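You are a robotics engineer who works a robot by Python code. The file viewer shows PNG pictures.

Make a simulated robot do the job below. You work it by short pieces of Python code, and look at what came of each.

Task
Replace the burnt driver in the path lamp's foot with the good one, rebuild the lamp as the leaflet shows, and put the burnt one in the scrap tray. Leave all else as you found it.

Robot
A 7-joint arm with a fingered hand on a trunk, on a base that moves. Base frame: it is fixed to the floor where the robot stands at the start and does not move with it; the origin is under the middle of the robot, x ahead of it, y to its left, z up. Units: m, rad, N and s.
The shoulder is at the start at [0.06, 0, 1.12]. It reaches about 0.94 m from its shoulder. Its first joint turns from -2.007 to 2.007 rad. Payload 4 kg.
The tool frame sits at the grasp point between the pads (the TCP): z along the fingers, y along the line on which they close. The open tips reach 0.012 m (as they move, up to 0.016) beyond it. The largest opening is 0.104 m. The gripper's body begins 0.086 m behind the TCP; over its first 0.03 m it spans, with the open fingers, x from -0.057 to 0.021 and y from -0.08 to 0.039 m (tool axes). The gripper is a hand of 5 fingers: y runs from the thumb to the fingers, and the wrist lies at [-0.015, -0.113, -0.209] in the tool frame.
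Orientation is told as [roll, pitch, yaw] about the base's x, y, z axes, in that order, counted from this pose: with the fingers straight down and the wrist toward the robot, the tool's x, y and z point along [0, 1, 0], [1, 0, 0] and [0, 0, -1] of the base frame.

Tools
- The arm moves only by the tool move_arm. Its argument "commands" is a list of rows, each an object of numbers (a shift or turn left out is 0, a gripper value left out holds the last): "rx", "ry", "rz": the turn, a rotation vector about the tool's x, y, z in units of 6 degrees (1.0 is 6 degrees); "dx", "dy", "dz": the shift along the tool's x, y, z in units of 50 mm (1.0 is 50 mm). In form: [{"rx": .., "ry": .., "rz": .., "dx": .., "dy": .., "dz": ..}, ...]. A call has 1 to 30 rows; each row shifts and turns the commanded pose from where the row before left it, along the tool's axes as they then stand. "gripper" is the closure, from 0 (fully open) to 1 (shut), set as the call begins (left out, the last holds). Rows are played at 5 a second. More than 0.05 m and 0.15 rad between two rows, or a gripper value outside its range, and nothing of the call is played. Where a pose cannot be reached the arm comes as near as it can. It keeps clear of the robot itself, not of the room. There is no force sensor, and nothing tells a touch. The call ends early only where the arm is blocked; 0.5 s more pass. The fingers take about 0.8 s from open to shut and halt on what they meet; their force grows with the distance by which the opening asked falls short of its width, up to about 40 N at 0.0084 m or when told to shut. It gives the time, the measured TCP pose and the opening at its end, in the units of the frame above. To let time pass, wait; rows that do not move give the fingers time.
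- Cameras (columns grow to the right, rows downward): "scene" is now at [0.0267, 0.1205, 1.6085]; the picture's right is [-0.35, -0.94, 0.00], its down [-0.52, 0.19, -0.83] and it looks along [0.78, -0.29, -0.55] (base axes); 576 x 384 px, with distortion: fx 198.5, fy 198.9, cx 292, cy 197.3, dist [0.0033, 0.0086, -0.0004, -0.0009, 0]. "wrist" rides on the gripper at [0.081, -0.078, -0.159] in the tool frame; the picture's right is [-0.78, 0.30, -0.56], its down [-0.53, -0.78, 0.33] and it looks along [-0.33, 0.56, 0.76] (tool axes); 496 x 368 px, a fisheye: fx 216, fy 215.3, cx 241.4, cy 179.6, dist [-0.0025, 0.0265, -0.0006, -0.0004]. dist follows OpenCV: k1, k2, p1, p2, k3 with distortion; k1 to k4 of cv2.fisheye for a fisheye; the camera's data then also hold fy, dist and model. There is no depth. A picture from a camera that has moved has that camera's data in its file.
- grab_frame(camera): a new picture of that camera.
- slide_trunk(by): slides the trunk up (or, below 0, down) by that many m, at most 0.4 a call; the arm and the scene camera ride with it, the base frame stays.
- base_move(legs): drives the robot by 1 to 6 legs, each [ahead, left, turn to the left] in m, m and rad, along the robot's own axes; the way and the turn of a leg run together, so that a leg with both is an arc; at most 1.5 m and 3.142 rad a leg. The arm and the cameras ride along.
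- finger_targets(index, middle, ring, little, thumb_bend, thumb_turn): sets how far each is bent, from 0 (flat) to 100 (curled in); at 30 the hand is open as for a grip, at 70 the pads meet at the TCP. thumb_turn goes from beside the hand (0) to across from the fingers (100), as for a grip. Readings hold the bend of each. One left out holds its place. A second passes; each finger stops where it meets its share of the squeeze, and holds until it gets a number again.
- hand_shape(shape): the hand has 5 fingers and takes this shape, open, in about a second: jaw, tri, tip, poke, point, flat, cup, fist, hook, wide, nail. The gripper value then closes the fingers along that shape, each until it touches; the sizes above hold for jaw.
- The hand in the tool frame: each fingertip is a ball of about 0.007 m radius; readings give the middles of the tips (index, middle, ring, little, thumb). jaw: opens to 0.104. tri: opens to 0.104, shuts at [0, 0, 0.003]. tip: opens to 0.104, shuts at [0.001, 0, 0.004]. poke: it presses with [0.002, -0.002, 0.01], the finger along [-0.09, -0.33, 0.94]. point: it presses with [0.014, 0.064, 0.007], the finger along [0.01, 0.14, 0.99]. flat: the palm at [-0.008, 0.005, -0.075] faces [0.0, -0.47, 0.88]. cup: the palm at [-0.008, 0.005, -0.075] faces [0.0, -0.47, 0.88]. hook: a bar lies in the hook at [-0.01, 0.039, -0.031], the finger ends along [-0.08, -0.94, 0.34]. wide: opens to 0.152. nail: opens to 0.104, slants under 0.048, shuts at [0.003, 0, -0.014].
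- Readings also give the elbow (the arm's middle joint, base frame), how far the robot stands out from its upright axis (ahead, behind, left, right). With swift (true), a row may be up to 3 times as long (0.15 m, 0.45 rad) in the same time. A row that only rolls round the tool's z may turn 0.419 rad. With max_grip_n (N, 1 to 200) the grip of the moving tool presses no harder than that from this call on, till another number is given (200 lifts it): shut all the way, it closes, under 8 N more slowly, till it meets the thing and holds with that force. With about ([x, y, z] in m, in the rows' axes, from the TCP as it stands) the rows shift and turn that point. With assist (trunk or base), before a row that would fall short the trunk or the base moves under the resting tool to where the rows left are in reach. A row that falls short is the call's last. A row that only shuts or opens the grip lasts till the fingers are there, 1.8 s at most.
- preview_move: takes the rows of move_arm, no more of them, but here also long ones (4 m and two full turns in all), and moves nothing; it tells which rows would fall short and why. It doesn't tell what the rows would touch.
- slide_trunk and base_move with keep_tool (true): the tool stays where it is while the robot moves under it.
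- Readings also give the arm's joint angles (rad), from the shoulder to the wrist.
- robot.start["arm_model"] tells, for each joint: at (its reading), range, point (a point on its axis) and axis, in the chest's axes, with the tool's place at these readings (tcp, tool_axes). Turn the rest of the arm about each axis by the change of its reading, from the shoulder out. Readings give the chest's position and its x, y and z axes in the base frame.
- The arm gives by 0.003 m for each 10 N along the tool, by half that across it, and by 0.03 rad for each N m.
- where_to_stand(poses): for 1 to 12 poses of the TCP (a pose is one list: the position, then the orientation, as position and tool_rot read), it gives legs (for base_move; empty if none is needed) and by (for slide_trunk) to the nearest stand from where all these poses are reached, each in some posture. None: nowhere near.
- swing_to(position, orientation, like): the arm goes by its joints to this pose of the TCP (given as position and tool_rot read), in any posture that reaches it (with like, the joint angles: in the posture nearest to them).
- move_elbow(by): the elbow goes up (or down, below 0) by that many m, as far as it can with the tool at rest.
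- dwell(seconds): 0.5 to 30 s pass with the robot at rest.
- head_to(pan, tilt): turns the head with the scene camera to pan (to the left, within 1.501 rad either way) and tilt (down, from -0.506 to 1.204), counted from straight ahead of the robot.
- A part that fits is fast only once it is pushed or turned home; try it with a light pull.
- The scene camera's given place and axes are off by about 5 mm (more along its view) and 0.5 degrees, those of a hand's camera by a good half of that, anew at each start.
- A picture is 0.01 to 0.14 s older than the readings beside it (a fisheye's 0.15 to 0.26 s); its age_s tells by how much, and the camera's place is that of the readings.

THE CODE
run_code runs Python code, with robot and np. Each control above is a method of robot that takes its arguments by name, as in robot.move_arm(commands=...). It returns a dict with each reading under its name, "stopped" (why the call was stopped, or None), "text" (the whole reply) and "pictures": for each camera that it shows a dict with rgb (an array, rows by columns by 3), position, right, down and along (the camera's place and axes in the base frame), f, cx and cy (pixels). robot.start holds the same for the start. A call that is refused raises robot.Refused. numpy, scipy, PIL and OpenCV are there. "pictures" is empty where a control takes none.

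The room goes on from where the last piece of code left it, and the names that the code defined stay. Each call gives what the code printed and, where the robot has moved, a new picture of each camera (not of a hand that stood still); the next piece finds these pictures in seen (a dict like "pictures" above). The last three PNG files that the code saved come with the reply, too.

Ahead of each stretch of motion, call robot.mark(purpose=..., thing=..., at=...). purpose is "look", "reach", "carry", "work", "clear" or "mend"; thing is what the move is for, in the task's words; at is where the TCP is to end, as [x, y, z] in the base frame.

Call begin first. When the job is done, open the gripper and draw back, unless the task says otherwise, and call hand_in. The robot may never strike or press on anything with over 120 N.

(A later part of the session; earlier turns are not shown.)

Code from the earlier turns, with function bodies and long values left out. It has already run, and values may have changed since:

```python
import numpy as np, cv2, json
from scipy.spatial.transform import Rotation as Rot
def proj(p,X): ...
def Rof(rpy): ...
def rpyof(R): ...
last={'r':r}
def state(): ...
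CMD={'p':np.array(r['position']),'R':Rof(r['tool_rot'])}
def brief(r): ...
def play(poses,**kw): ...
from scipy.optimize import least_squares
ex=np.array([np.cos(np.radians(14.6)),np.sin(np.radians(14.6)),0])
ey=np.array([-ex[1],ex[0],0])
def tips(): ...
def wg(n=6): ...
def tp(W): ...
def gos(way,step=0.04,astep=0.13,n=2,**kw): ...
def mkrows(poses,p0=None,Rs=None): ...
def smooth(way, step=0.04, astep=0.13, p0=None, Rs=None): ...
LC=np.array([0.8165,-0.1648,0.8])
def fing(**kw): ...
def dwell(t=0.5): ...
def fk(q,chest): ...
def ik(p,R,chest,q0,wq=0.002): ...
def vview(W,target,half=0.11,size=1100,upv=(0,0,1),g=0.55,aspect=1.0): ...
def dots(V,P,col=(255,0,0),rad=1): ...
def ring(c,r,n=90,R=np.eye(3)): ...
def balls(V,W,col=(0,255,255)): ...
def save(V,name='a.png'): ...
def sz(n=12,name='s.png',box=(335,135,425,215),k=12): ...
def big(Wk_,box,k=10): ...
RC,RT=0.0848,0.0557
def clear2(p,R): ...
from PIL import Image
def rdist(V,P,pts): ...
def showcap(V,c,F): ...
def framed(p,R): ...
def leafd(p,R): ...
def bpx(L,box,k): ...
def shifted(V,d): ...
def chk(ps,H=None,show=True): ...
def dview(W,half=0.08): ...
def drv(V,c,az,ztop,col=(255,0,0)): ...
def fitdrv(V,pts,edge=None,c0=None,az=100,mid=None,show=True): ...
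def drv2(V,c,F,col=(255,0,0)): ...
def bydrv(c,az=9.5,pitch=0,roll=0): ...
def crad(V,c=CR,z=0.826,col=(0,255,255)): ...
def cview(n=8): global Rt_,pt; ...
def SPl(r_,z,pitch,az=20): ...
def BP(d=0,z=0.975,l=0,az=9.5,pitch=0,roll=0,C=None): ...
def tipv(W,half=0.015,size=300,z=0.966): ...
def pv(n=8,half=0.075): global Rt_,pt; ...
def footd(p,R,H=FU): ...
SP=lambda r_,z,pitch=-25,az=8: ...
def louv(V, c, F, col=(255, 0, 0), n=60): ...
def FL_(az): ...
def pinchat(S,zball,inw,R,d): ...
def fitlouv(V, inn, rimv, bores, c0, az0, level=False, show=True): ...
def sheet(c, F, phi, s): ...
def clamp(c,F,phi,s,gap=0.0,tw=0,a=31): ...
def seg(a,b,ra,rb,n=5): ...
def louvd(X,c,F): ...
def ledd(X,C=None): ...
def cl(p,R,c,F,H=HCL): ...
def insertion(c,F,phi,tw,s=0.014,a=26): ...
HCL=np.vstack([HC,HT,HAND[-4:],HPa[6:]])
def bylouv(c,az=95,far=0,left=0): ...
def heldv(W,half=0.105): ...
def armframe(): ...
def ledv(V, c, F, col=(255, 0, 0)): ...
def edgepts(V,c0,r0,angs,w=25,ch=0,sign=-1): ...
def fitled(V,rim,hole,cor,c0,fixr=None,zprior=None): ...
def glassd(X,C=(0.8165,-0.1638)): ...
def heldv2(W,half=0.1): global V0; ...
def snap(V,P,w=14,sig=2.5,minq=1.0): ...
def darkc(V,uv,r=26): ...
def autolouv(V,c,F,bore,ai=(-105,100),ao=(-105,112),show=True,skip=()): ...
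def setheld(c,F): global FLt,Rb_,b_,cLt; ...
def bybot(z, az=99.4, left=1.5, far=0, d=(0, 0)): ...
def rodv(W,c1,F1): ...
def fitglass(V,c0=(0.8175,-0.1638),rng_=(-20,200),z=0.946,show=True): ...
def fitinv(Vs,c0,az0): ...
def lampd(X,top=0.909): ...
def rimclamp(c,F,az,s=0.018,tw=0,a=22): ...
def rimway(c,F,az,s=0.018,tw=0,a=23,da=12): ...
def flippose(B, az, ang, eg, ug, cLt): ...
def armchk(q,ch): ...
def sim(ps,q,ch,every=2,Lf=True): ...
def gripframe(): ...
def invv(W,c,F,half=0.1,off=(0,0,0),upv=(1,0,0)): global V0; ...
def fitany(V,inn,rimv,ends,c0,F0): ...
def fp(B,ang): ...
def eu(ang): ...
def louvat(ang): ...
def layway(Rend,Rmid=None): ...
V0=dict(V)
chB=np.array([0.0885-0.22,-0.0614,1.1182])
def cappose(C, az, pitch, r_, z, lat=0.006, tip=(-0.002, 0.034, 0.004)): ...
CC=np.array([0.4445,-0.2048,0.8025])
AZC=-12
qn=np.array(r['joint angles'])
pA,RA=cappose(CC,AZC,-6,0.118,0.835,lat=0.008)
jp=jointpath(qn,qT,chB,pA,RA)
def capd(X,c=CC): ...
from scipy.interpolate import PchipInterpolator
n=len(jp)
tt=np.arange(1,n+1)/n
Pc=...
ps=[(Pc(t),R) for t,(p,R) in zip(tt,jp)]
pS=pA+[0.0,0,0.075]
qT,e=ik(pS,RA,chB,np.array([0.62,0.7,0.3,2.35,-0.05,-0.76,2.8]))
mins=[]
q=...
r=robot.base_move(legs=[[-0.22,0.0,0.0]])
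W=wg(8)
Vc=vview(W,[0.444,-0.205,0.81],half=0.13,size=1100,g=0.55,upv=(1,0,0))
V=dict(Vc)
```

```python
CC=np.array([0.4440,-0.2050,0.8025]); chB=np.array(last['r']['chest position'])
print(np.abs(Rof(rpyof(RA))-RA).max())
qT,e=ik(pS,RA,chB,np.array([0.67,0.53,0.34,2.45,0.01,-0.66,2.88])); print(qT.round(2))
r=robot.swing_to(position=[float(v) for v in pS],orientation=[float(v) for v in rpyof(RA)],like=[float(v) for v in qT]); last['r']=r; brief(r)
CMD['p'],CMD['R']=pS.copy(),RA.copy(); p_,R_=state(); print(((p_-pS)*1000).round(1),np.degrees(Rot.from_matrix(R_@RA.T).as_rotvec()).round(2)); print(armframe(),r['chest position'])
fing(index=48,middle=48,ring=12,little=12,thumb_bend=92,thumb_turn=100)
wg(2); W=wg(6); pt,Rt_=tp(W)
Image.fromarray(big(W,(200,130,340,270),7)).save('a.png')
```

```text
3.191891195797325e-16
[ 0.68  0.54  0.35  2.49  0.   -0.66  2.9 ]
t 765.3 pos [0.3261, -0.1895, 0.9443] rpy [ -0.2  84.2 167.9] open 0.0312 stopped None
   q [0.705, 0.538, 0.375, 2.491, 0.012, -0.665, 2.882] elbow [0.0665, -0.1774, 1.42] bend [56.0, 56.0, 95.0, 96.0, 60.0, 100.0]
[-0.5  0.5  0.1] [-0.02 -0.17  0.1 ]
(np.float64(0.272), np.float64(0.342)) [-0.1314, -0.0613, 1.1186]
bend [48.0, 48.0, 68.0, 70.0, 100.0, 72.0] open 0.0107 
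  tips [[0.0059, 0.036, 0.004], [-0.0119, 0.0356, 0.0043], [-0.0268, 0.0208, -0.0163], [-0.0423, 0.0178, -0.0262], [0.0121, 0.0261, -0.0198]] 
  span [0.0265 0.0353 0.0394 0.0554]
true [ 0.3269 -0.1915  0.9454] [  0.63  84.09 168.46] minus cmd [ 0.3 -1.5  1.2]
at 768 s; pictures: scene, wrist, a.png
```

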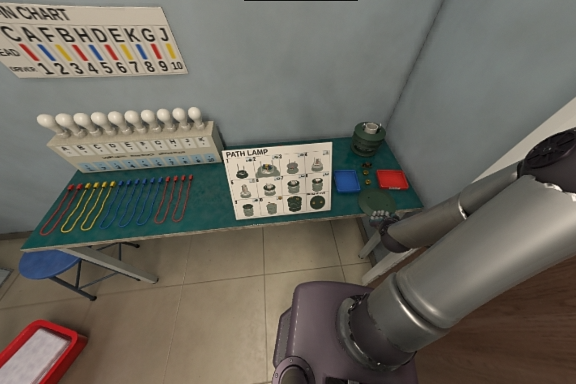

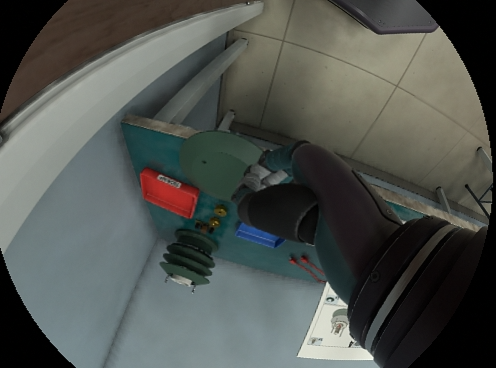

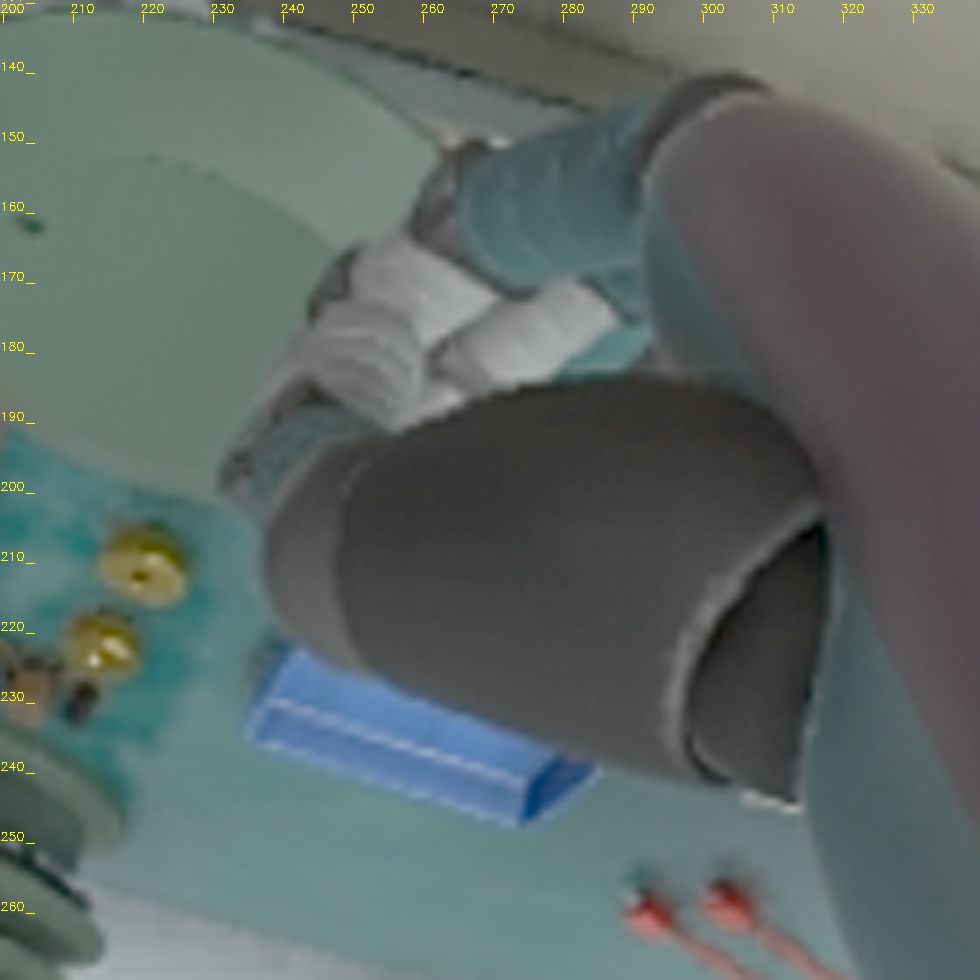

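```python
g=robot.grab_frame(camera='wrist'); print(g.get('bend'),g.get('fingertips'),g.get('time_s'))
print(g['text'][:600])
V=vview(W,pt+Rt_@[0,0.03,-0.015],half=0.05,size=900); balls(V,W); save(V)
```

```text
None None None
taken
at 768 s; pictures: a.png
```

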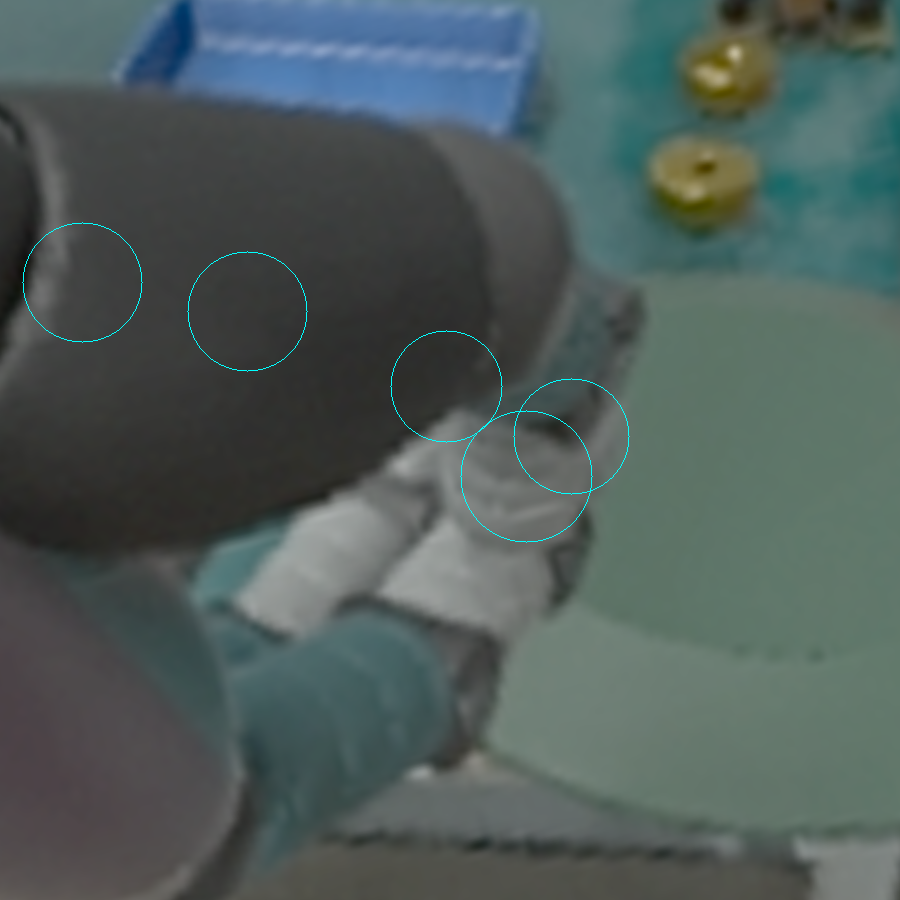

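```python
fing(index=47,middle=48,ring=12,little=12,thumb_bend=60,thumb_turn=100)
TIPC=(-0.003,0.037,0.004)
CP=lambda r_,z,pitch=-3: cappose(CC,AZC,pitch,r_,z,lat=0.013,tip=TIPC)
way=[CP(0.110,0.84,-5),CP(0.103,0.80,-4)+(0.02,),CP(0.096,0.7915)+(0.01,)]
ps=smooth(way); print(robot.preview_move(commands=mkrows(ps+[CP(0.058,0.799)]))['text'][:300])
play(ps+[ps[-1]]); tips(); print(armframe())
wg(2); W=wg(6); pt,Rt_=tp(W)
def capv2(W,c,F,half=0.11):
    global V0
    V=vview(W,c-0.02*np.array([1,0,0]),half=half,size=1200,g=0.5,aspect=0.7); V0=dict(V); V0['rgb']=V['rgb'].copy(); showcap(V,c,F); balls(V,W); return V
V=capv2(W,CC,FL_(70.4)); dots(V,[0.333*ex+s*ey+[0,0,0.8] for s in np.arange(-0.6,0,0.004)],(255,255,0)); save(V)
```

```text
bend [47.0, 48.0, 36.0, 46.0, 59.0, 100.0] open 0.043 
  tips [[0.0063, 0.0369, 0.0037], [-0.0119, 0.0356, 0.0043], [-0.0274, 0.0534, -0.008], [-0.0433, 0.0436, -0.0222], [0.0001, -0.0207, 0.003]] 
  span [0.0579 0.0576 0.0798 0.0816]
every row is in reach
fingertips at the last pose, as now bent (base frame): [[0.383, -0.214, 0.799], [0.386, -0.198, 0.801], [0.377, -0.179, 0.784], [0.367, -0.161, 0.793], [0.386, -0.21, 0.857]]
t 770.8 pos [0.3438, -0.2005, 0.8285] rpy [  3.1  86.9 170.9] open 0.0434 stopped None
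   q [0.822, 1.122, 0.412, 2.297, -0.068, -1.019, 2.625] elbow [0.1442, -0.29, 1.2719] bend [47.0, 48.0, 20.0, 23.0, 52.0, 100.0]
   err mm [-1.  -0.2 -0.2] deg [-0.15  0.11 -0.23]
tips [[0.0063, 0.0369, 0.0037], [-0.0119, 0.0356, 0.0043], [-0.0292, 0.074, -0.0075], [-0.0468, 0.0632, -0.0245], [0.0, -0.022, 0.0028]] open 0.0434
(np.float64(0.151), np.float64(0.211))
true [ 0.3448 -0.2013  0.8297] [  2.59  86.91 170.45] minus cmd [ 0.1 -1.1  1. ]
at 771 s; pictures: scene, wrist, a.png
```

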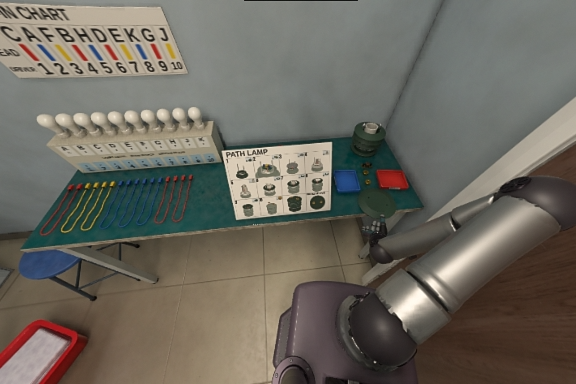

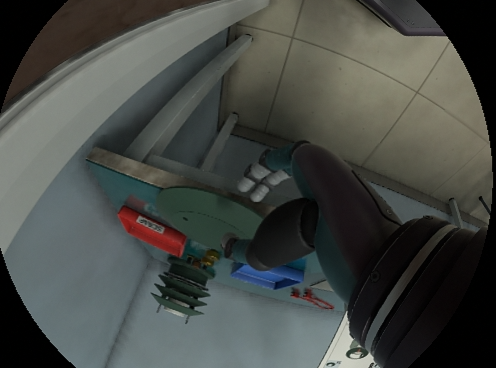

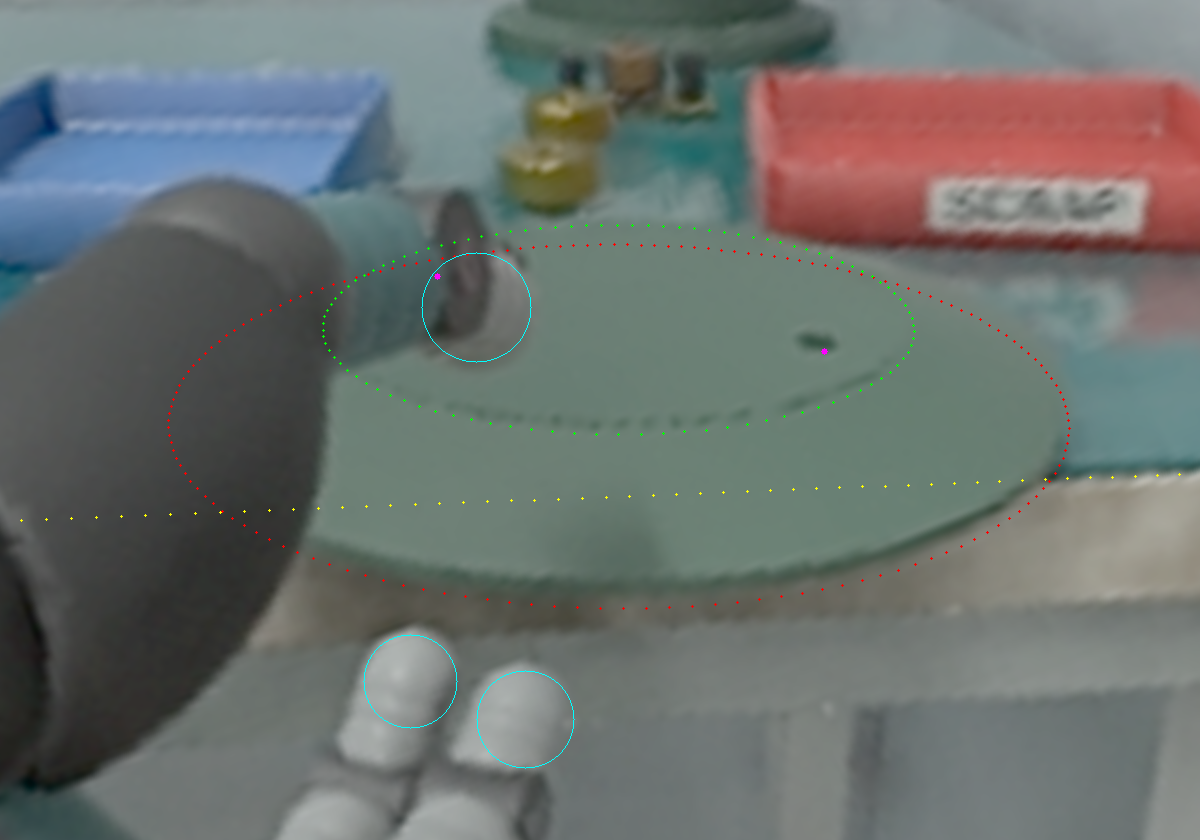

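```python
way=[CP(0.086,0.7915)+(0.01,),CP(0.072,0.794)+(0.008,),CP(0.0575,0.7995)+(0.006,)]
ps=smooth(way); play(ps+[ps[-1]],max_grip_n=24); tips()
fing(thumb_bend=86,thumb_turn=100)
if last['r']['bend'][4]<84: dwell(0.5)
wg(2); W=wg(4); pt,Rt_=tp(W); Va=capv2(W,CC,FL_(70.4))
X=pt+np.array(last['r']['fingertips'])@Rt_.T; print(np.c_[np.linalg.norm(X[:,:2]-CC[:2],axis=1),X[:,2]-CC[2],X@ex].round(4)); save(Va)
```

```text
t 772.6 pos [0.3823, -0.2082, 0.8375] rpy [  2.9  86.7 170.6] open 0.0437 stopped None
   q [0.801, 1.079, 0.447, 2.21, -0.009, -0.899, 2.616] elbow [0.1428, -0.2809, 1.2842] bend [47.0, 48.0, 12.0, 12.0, 59.0, 100.0]
   err mm [-0.1  0.1  0.8] deg [-0.11  0.28 -0.23]
tips [[0.0063, 0.0369, 0.0037], [-0.0119, 0.0356, 0.0043], [-0.0298, 0.084, -0.0128], [-0.0496, 0.0686, -0.0277], [-0.0009, -0.0219, 0.0035]] open 0.0437
bend [47.0, 48.0, 12.0, 12.0, 85.0, 100.0] open 0.0088 
  tips [[0.0063, 0.0369, 0.0037], [-0.0119, 0.0356, 0.0043], [-0.0298, 0.084, -0.0128], [-0.0496, 0.0686, -0.0277], [0.0059, 0.0188, -0.0113]] 
  span [0.0235 0.029  0.0743 0.0763]
true [ 0.3822 -0.2097  0.8376] [  1.08  86.8  168.94] minus cmd [-0.2 -1.4  0.9]
[[ 0.0626 -0.0019  0.3156]
 [ 0.0574 -0.0007  0.3244]
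 [ 0.0779 -0.0481  0.3147]
 [ 0.0964 -0.0319  0.3111]
 [ 0.0755  0.017   0.3033]]
at 773 s; pictures: scene, wrist, a.png
```

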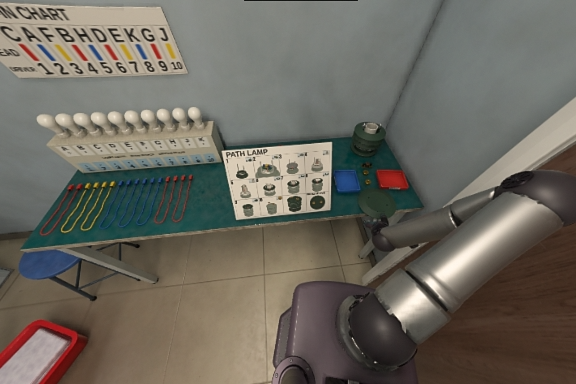

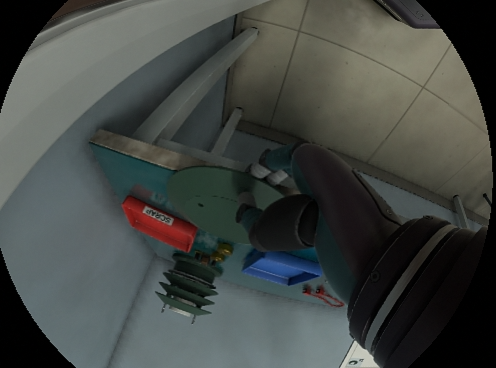

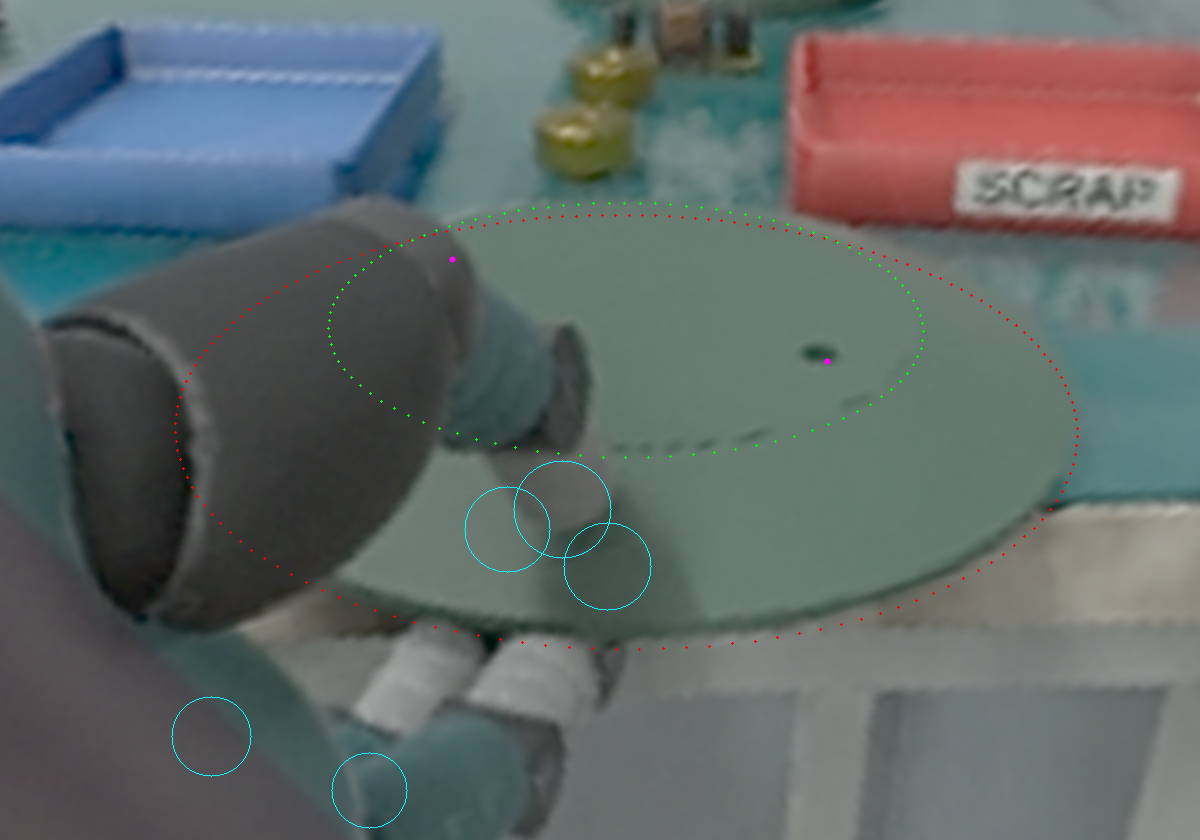

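```python
fing(index=52,middle=53)
p0=CMD['p'].copy()
robot.mark(purpose='carry',thing='the cap',at=[float(v) for v in cappose(LC,17.5,-3,0.058,0.945,0.013,TIPC)[0]])
gos([(p0+[0,0,0.008],None,0.004),(p0+[0.004,0,0.03],None,0.008)],n=1); tips()
wg(2); W=wg(8); pt,Rt_=tp(W); V=capv2(W,CC+[0.004,0,0.031],FL_(70.4)); save(V)
S=sz(8,'s.png',(340,170,420,250),10)
```

```text
bend [49.0, 51.0, 12.0, 12.0, 89.0, 100.0] open 0.0061 
  tips [[0.0051, 0.0322, 0.0034], [-0.0106, 0.0313, 0.0039], [-0.0298, 0.084, -0.0128], [-0.0496, 0.0686, -0.0277], [0.007, 0.0206, -0.0112]] 
  span [0.0187 0.0255 0.0733 0.076 ]
t 776.8 pos [0.3858, -0.208, 0.8669] rpy [  3.5  86.6 171.5] open 0.0055 stopped None
   q [0.798, 0.969, 0.471, 2.241, 0.044, -0.833, 2.627] elbow [0.1294, -0.2675, 1.3184] bend [53.0, 56.0, 12.0, 12.0, 94.0, 81.0]
   err mm [-0.6  0.3  0.2] deg [-0.13  0.4  -0.  ]
tips [[0.0065, 0.0301, 0.0043], [-0.0103, 0.0262, 0.0033], [-0.0298, 0.084, -0.0128], [-0.0496, 0.0686, -0.0277], [0.0065, 0.0128, -0.0081]] open 0.0055
true [ 0.3879 -0.2094  0.8682] [  2.12  86.77 169.96] minus cmd [ 1.5 -1.1  1.6]
at 777 s; pictures: scene, wrist, a.png, s.png
```

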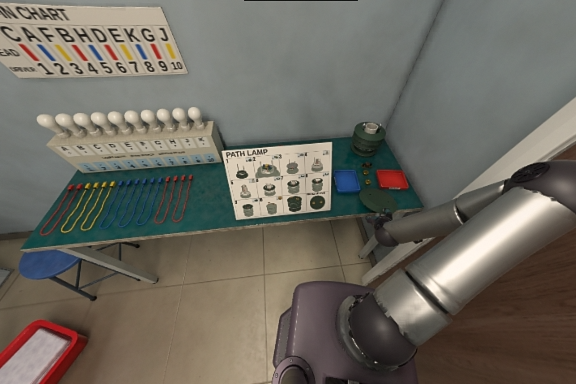

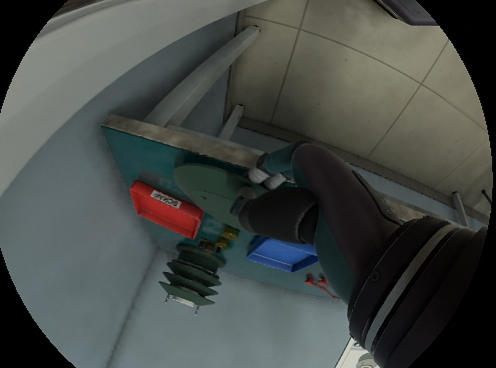

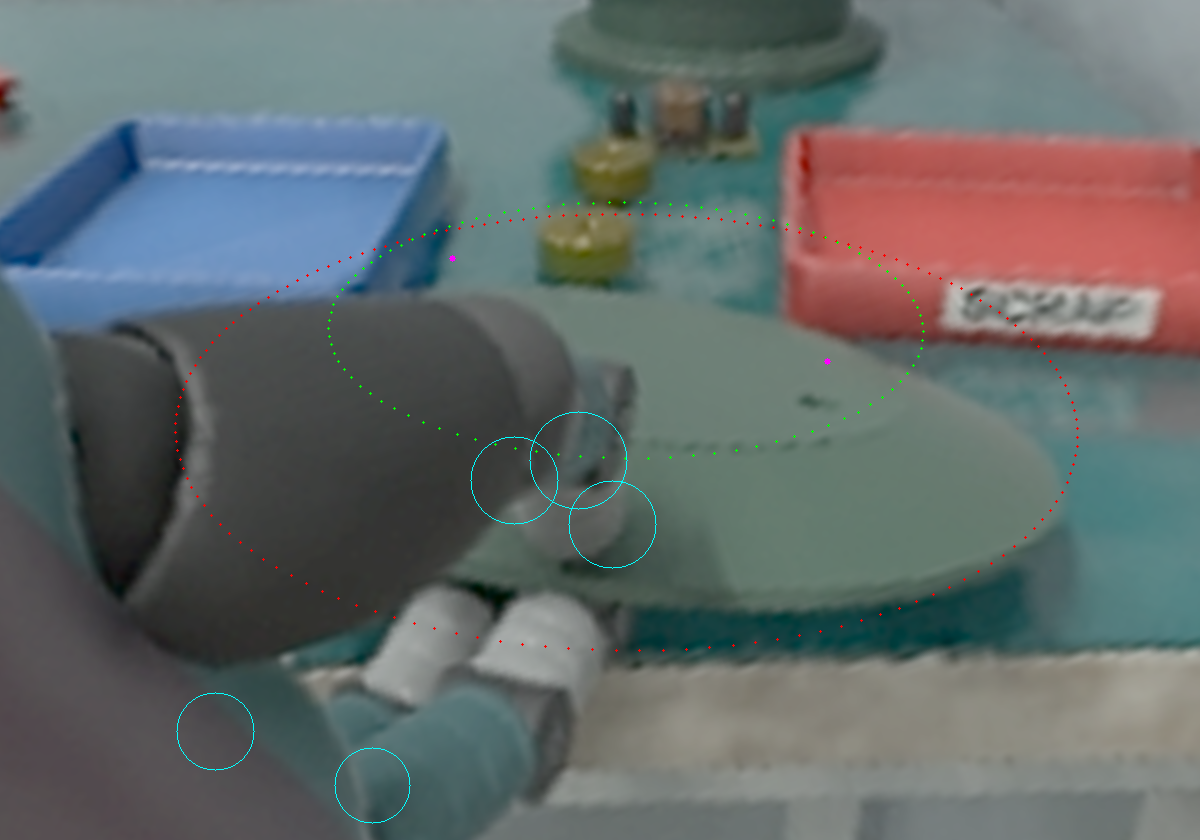

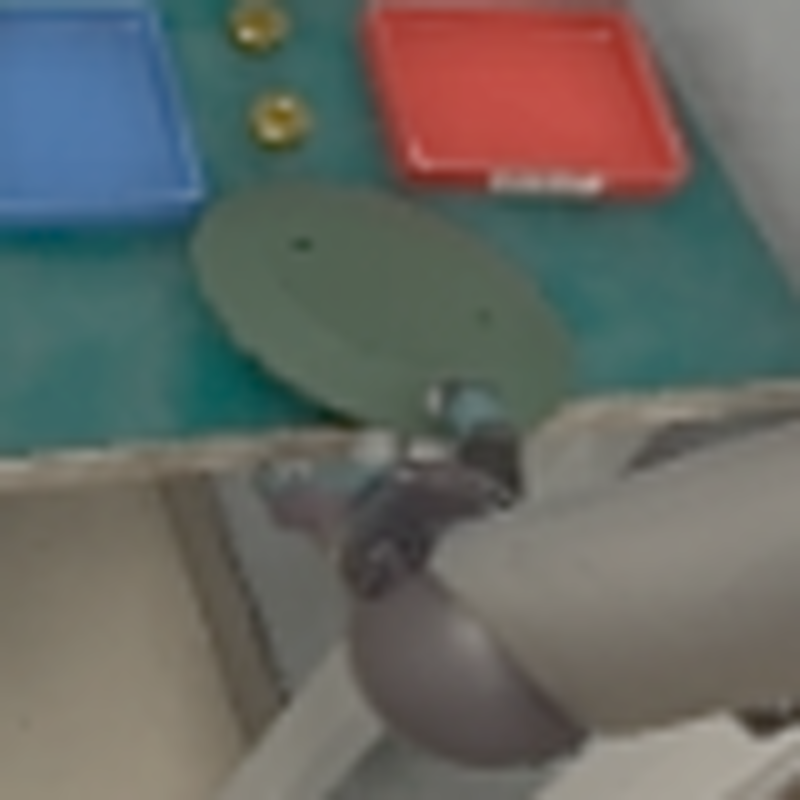

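```python
rimc=[(600,603),(680,611),(770,611),(860,602),(940,582),(1010,552),(1050,520)]
rimt=[(1062,485),(1045,450),(1000,415)]
topc=[(640,444),(720,448),(790,446),(830,440)]
sil=[(560,286),(640,294),(720,308),(800,330),(860,358)]
def fitcap2(V,rings,holes,c0,F0,S=None,srim=None,sholes=None):
    def un(x): return x[:3],Rot.from_rotvec(x[3:6]).as_matrix()@F0
    def f(x):
        c,F=un(x); r=[rdist(V,ring(c+h*F[:,2],r_,180,F),np.array(p,float)) for r_,h,p in rings]
        for s,u,v in holes: r.append(2*(proj(V,c+0.014*F[:,2]+s*0.042*F[:,0])[0]-[u,v]))
        if S is not None:
            off=x[6:8]
            if srim is not None: r.append(8*rdist(S,ring(c+0.0015*F[:,2],RC,180,F),np.array(srim)+off))
            for s,u,v in sholes: r.append(12*(proj(S,c+0.014*F[:,2]+s*0.042*F[:,0])[0]-[u,v]-off))
        r.append(x[6:8]*2); return np.concatenate(r)
    so=least_squares(f,np.r_[c0,0,0,0,0,0],x_scale=[.001]*3+[.01]*3+[1,1],loss='soft_l1',f_scale=3); c,F=un(so.x)
    hz=Rt_[:,2].copy(); hz[2]=0; hz/=np.linalg.norm(hz); lz=np.cross([0,0,1],hz)
    print('centre',c.round(4),'far down %.1f left down %.1f'%(np.degrees(np.arcsin(F[:,2]@hz)),np.degrees(np.arcsin(F[:,2]@lz))),'holes az %.1f'%np.degrees(np.arctan2(F[1,0],F[0,0])),'lowest %.4f'%ring(c,RC,90,F)[:,2].min(),'off',so.x[6:].round(1),'rms %.1f'%np.sqrt((so.fun**2).mean()))
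    return c,F
srim=bpx([(192,255),(215,205),(290,182),(370,188),(470,230),(545,300),(578,370),(560,415),(330,415),(260,365),(210,305)],(340,170),10)
sh=bpx([(302,243),(486,317)],(340,170),10)
c1,F1=fitcap2(V0,[(RC,0,rimc),(RC,0.002,rimt),(RT,0.014,topc+sil)],[(-1,815,402)],CC+[0,0,0.02],Rot.from_rotvec([0,0.2,0]).as_matrix()@FL_(70),S,srim,[(1,*sh[0]),(-1,*sh[1])])
U=dict(V0); U['rgb']=V0['rgb'].copy(); showcap(U,c1,F1); save(U)
X=pt+np.array(last['r']['fingertips'])@Rt_.T; v=(X-c1)@F1; print(np.c_[np.hypot(v[:,0],v[:,1]),v[:,2]].round(4))
Image.fromarray(big(W,(220,150,320,240),9)).save('b.png')
```

```text
centre [ 0.4479 -0.2035  0.8222] far down 12.9 left down 0.7 holes az 68.6 lowest 0.8032 off [-0.7  2. ] rms 3.6
[[ 0.0622  0.0028]
 [ 0.0591  0.0067]
 [ 0.0658 -0.0528]
 [ 0.0879 -0.0399]
 [ 0.0763  0.0178]]
at 777 s; pictures: a.png, b.png
```

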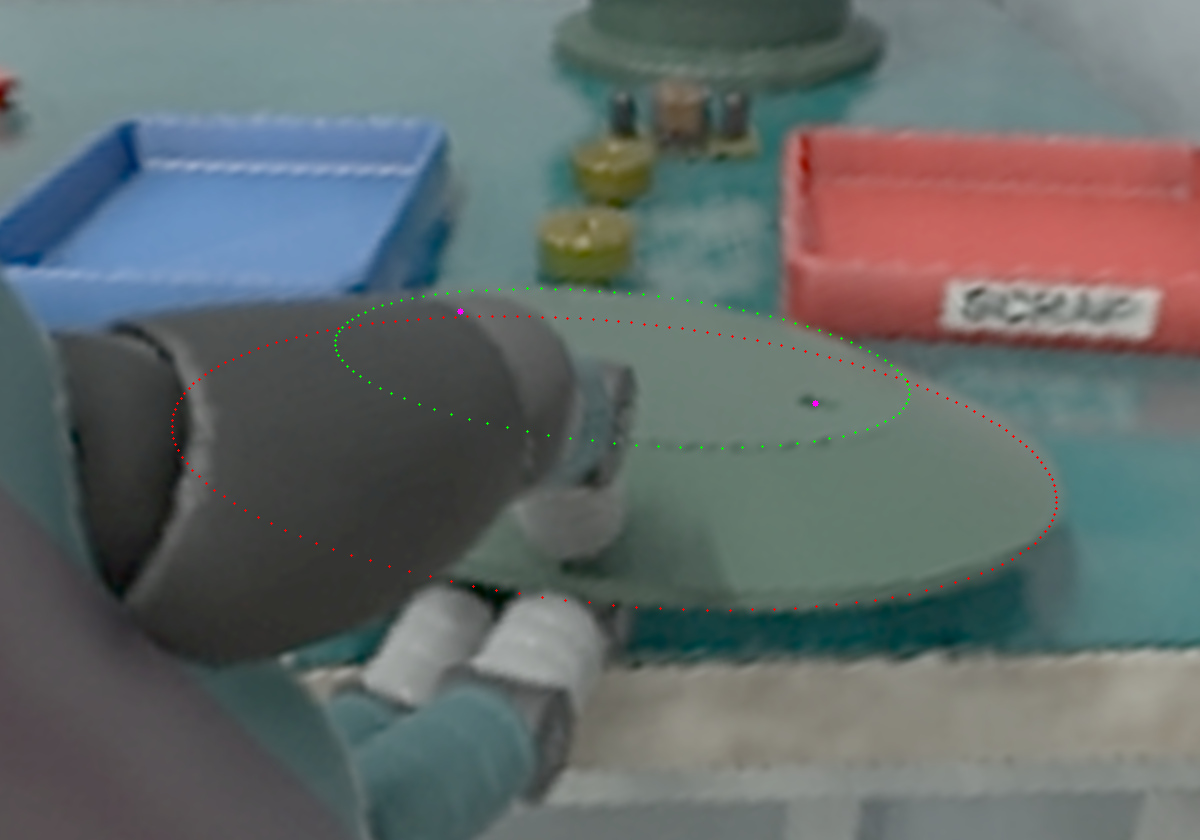

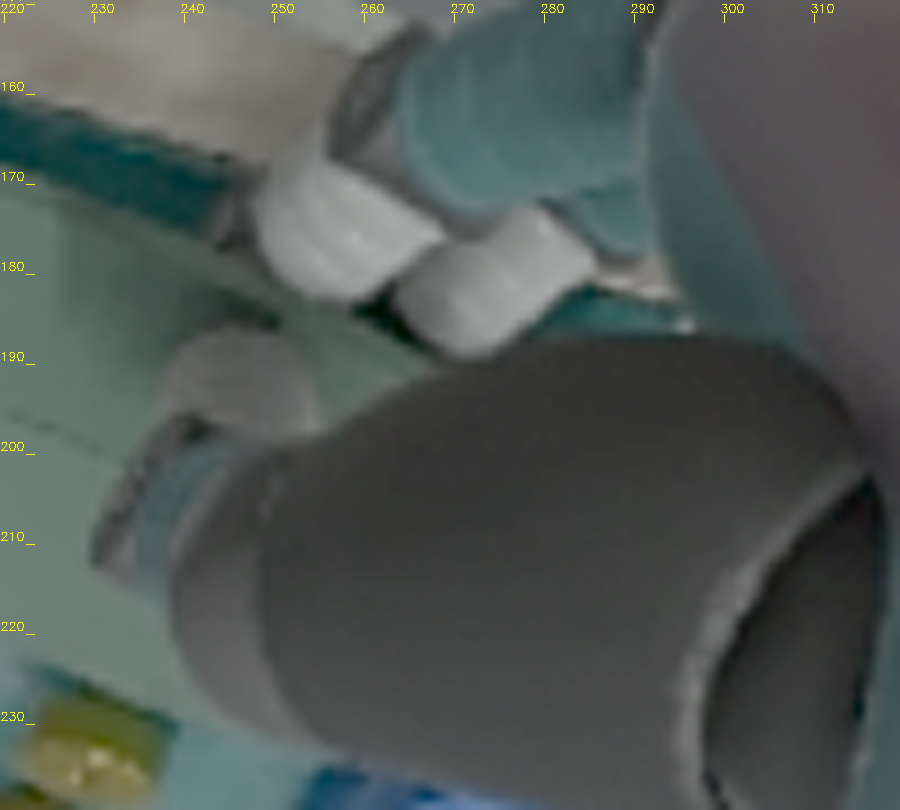

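```python
dwell(1.0)
wg(2); W=wg(8); pt,Rt_=tp(W); V=capv2(W,c1,F1); save(V)
Image.fromarray(big(W,(220,150,320,240),9)).save('b.png')
```

```text
bend [51.0, 51.0, 12.0, 12.0, 96.0, 81.0] open 0.0058 
  tips [[0.0063, 0.0308, 0.0047], [-0.0109, 0.0314, 0.0054], [-0.0298, 0.084, -0.0128], [-0.0496, 0.0686, -0.0277], [0.008, 0.0182, -0.0116]] 
  span [0.0207 0.0286 0.0759 0.0782]
true [ 0.3878 -0.2093  0.868 ] [  1.22  86.79 169.08] minus cmd [ 1.3 -1.   1.4]
at 778 s; pictures: scene, wrist, a.png, b.png
```

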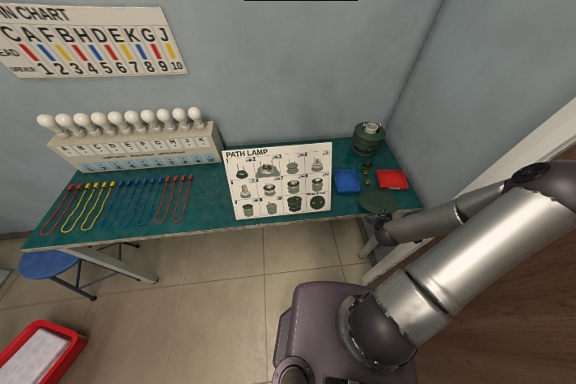

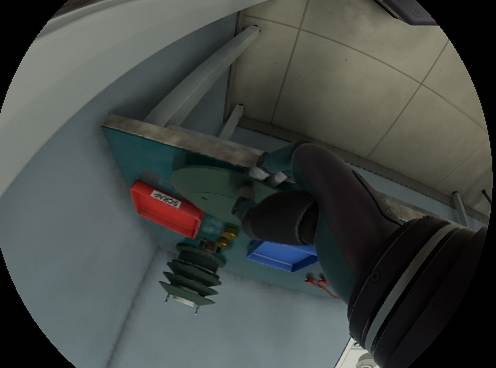

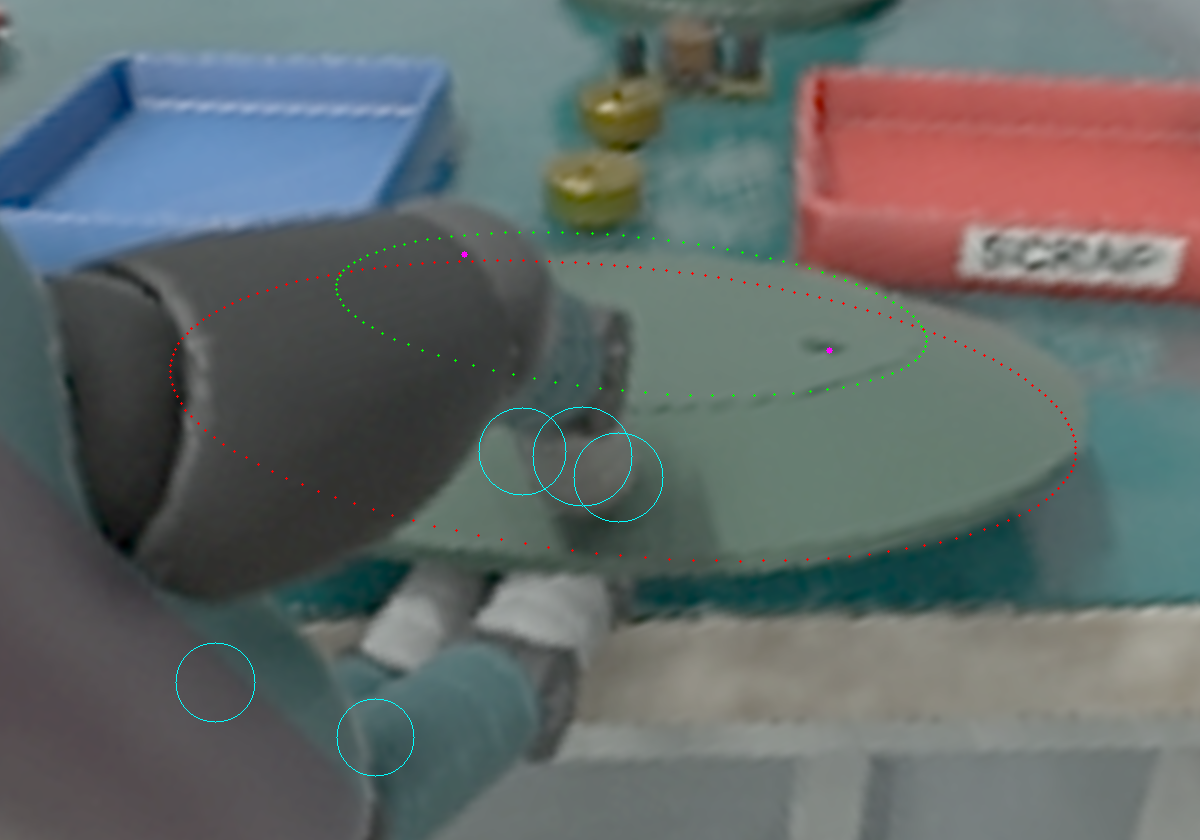

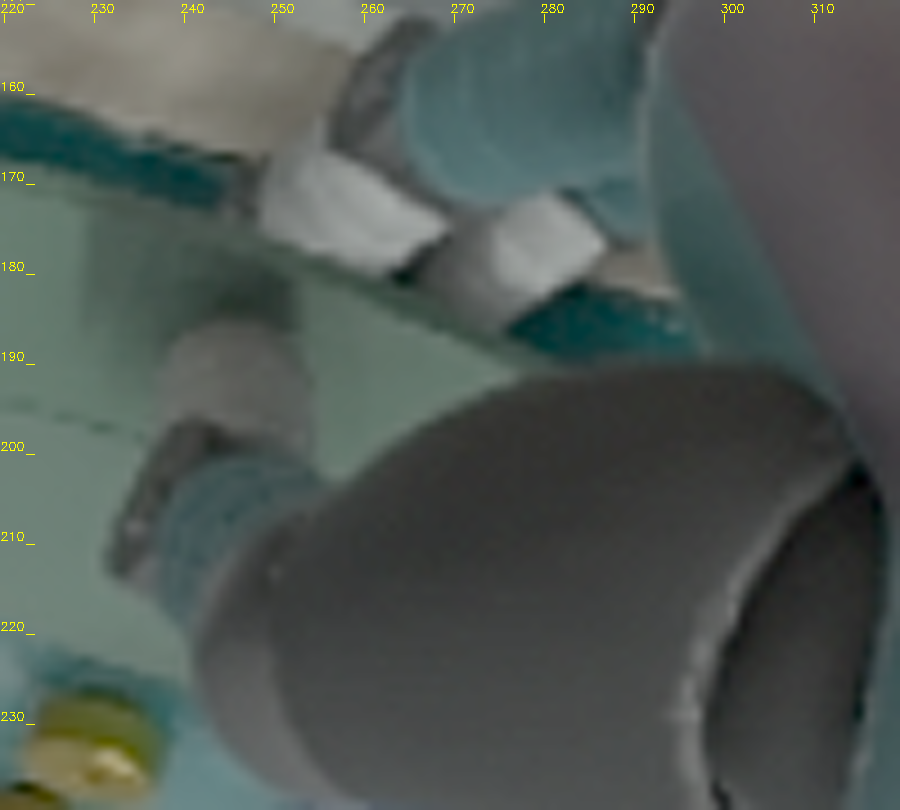

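```python
ims=[]
for i in range(4):
    r=robot.dwell(seconds=0.5); last['r']=r; print(r['time_s'],r['bend'],[r['fingertips'][k] for k in (0,1,4)])
    w=wg(1); ims.append(vview(w,c1-[0.02,0,0],half=0.1,size=600,g=0.5,aspect=0.7)['rgb'])
Image.fromarray(np.vstack([np.hstack(ims[:2]),np.hstack(ims[2:])])).save('a.png')
```

```text
778.3 [54.0, 57.0, 12.0, 12.0, 74.0, 100.0] [[0.0055, 0.0291, 0.0014], [-0.0113, 0.0247, 0.0022], [0.0004, 0.0044, -0.0041]]
779.1 [54.0, 53.0, 12.0, 12.0, 93.0, 86.0] [[0.0061, 0.029, 0.0044], [-0.0116, 0.0283, 0.0029], [0.0038, 0.0136, -0.0077]]
779.6 [52.0, 52.0, 12.0, 12.0, 82.0, 100.0] [[0.0062, 0.0306, 0.0046], [-0.0109, 0.0297, 0.0038], [0.0022, 0.0143, -0.0089]]
780.5 [54.0, 51.0, 12.0, 12.0, 87.0, 89.0] [[0.0059, 0.0275, 0.0039], [-0.0114, 0.0316, 0.0047], [0.0034, 0.0099, -0.007]]
at 781 s; pictures: scene, wrist, a.png
```

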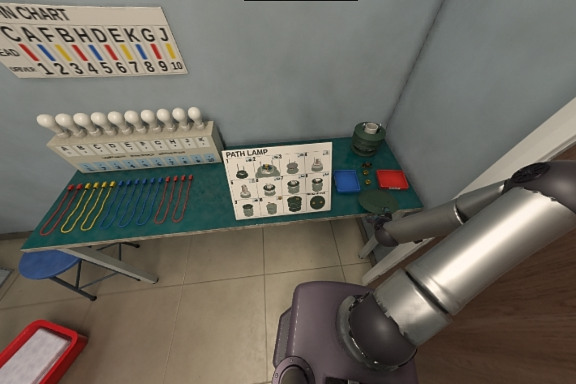

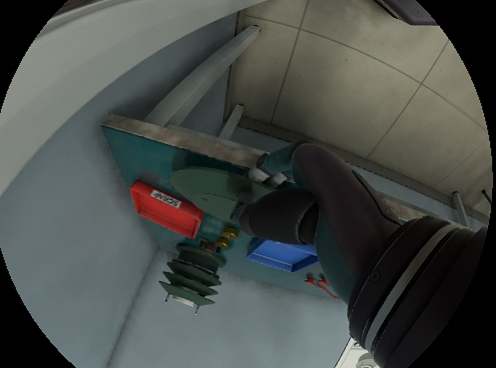

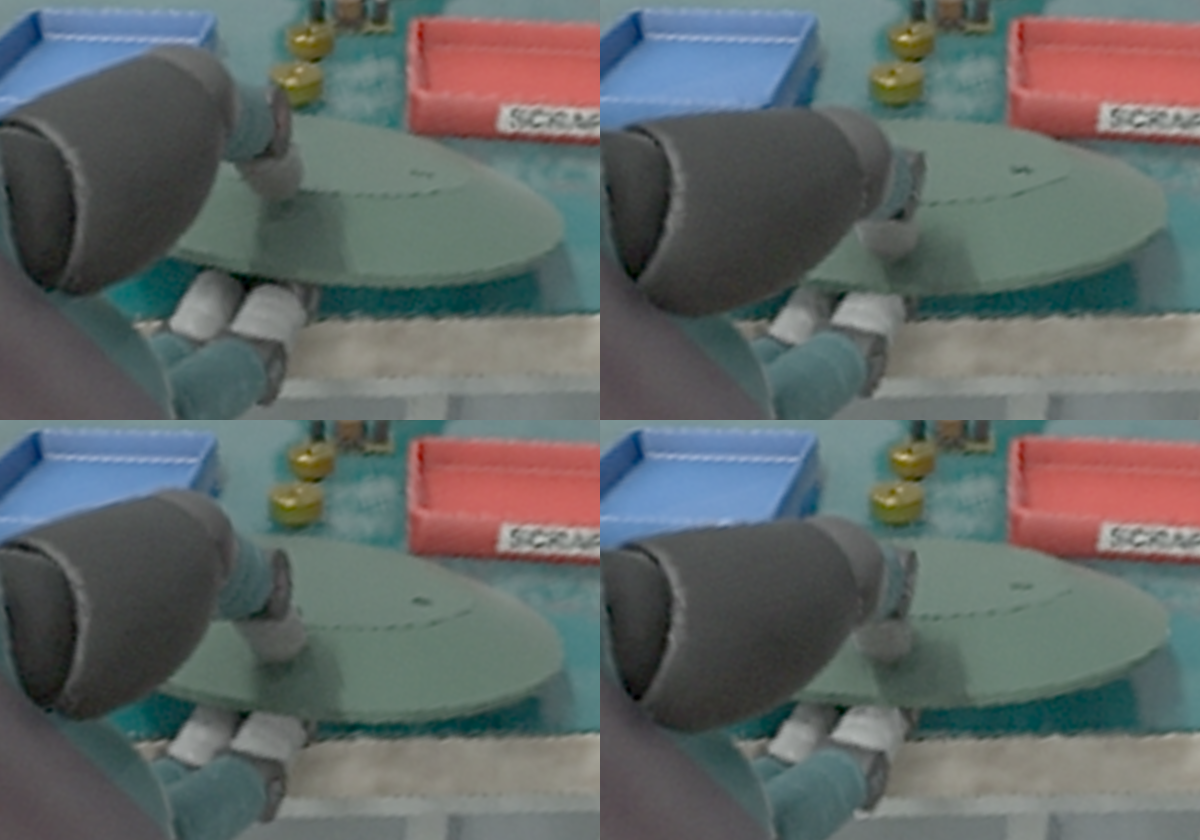

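```python
robot.mark(purpose='mend',thing='the cap',at=list(CMD['p']))
fing(thumb_bend=80,thumb_turn=100)
ims=[]
def watch(n=3,c=None):
    ims=[]
    for i in range(n):
        r=robot.dwell(seconds=0.5); last['r']=r; print(r['time_s'],r['bend'],[r['fingertips'][k] for k in (0,1,4)])
        w=wg(1); ims.append(vview(w,(c1 if c is None else c)-[0.02,0,0],half=0.1,size=600,g=0.5,aspect=0.7)['rgb'])
    Image.fromarray(np.hstack(ims)).save('b.png')
watch(2)
wg(2); W=wg(4); pt,Rt_=tp(W); V=capv2(W,c1,F1); save(V)
```

```text
bend [54.0, 51.0, 12.0, 12.0, 84.0, 100.0] open 0.0047 
  tips [[0.0059, 0.0275, 0.0039], [-0.0114, 0.0316, 0.0047], [-0.0298, 0.084, -0.0128], [-0.0496, 0.0686, -0.0277], [0.0046, 0.0109, -0.0048]] 
  span [0.0188 0.0278 0.0812 0.0824]
782.0 [54.0, 51.0, 12.0, 12.0, 84.0, 100.0] [[0.0059, 0.0275, 0.0039], [-0.0114, 0.0316, 0.0047], [0.0046, 0.0109, -0.0048]]
782.5 [54.0, 51.0, 12.0, 12.0, 84.0, 100.0] [[0.0059, 0.0275, 0.0039], [-0.0114, 0.0316, 0.0047], [0.0046, 0.0109, -0.0048]]
true [ 0.3879 -0.2092  0.8682] [  0.89  86.86 168.76] minus cmd [ 1.5 -1.   1.5]
at 783 s; pictures: scene, wrist, b.png, a.png
```

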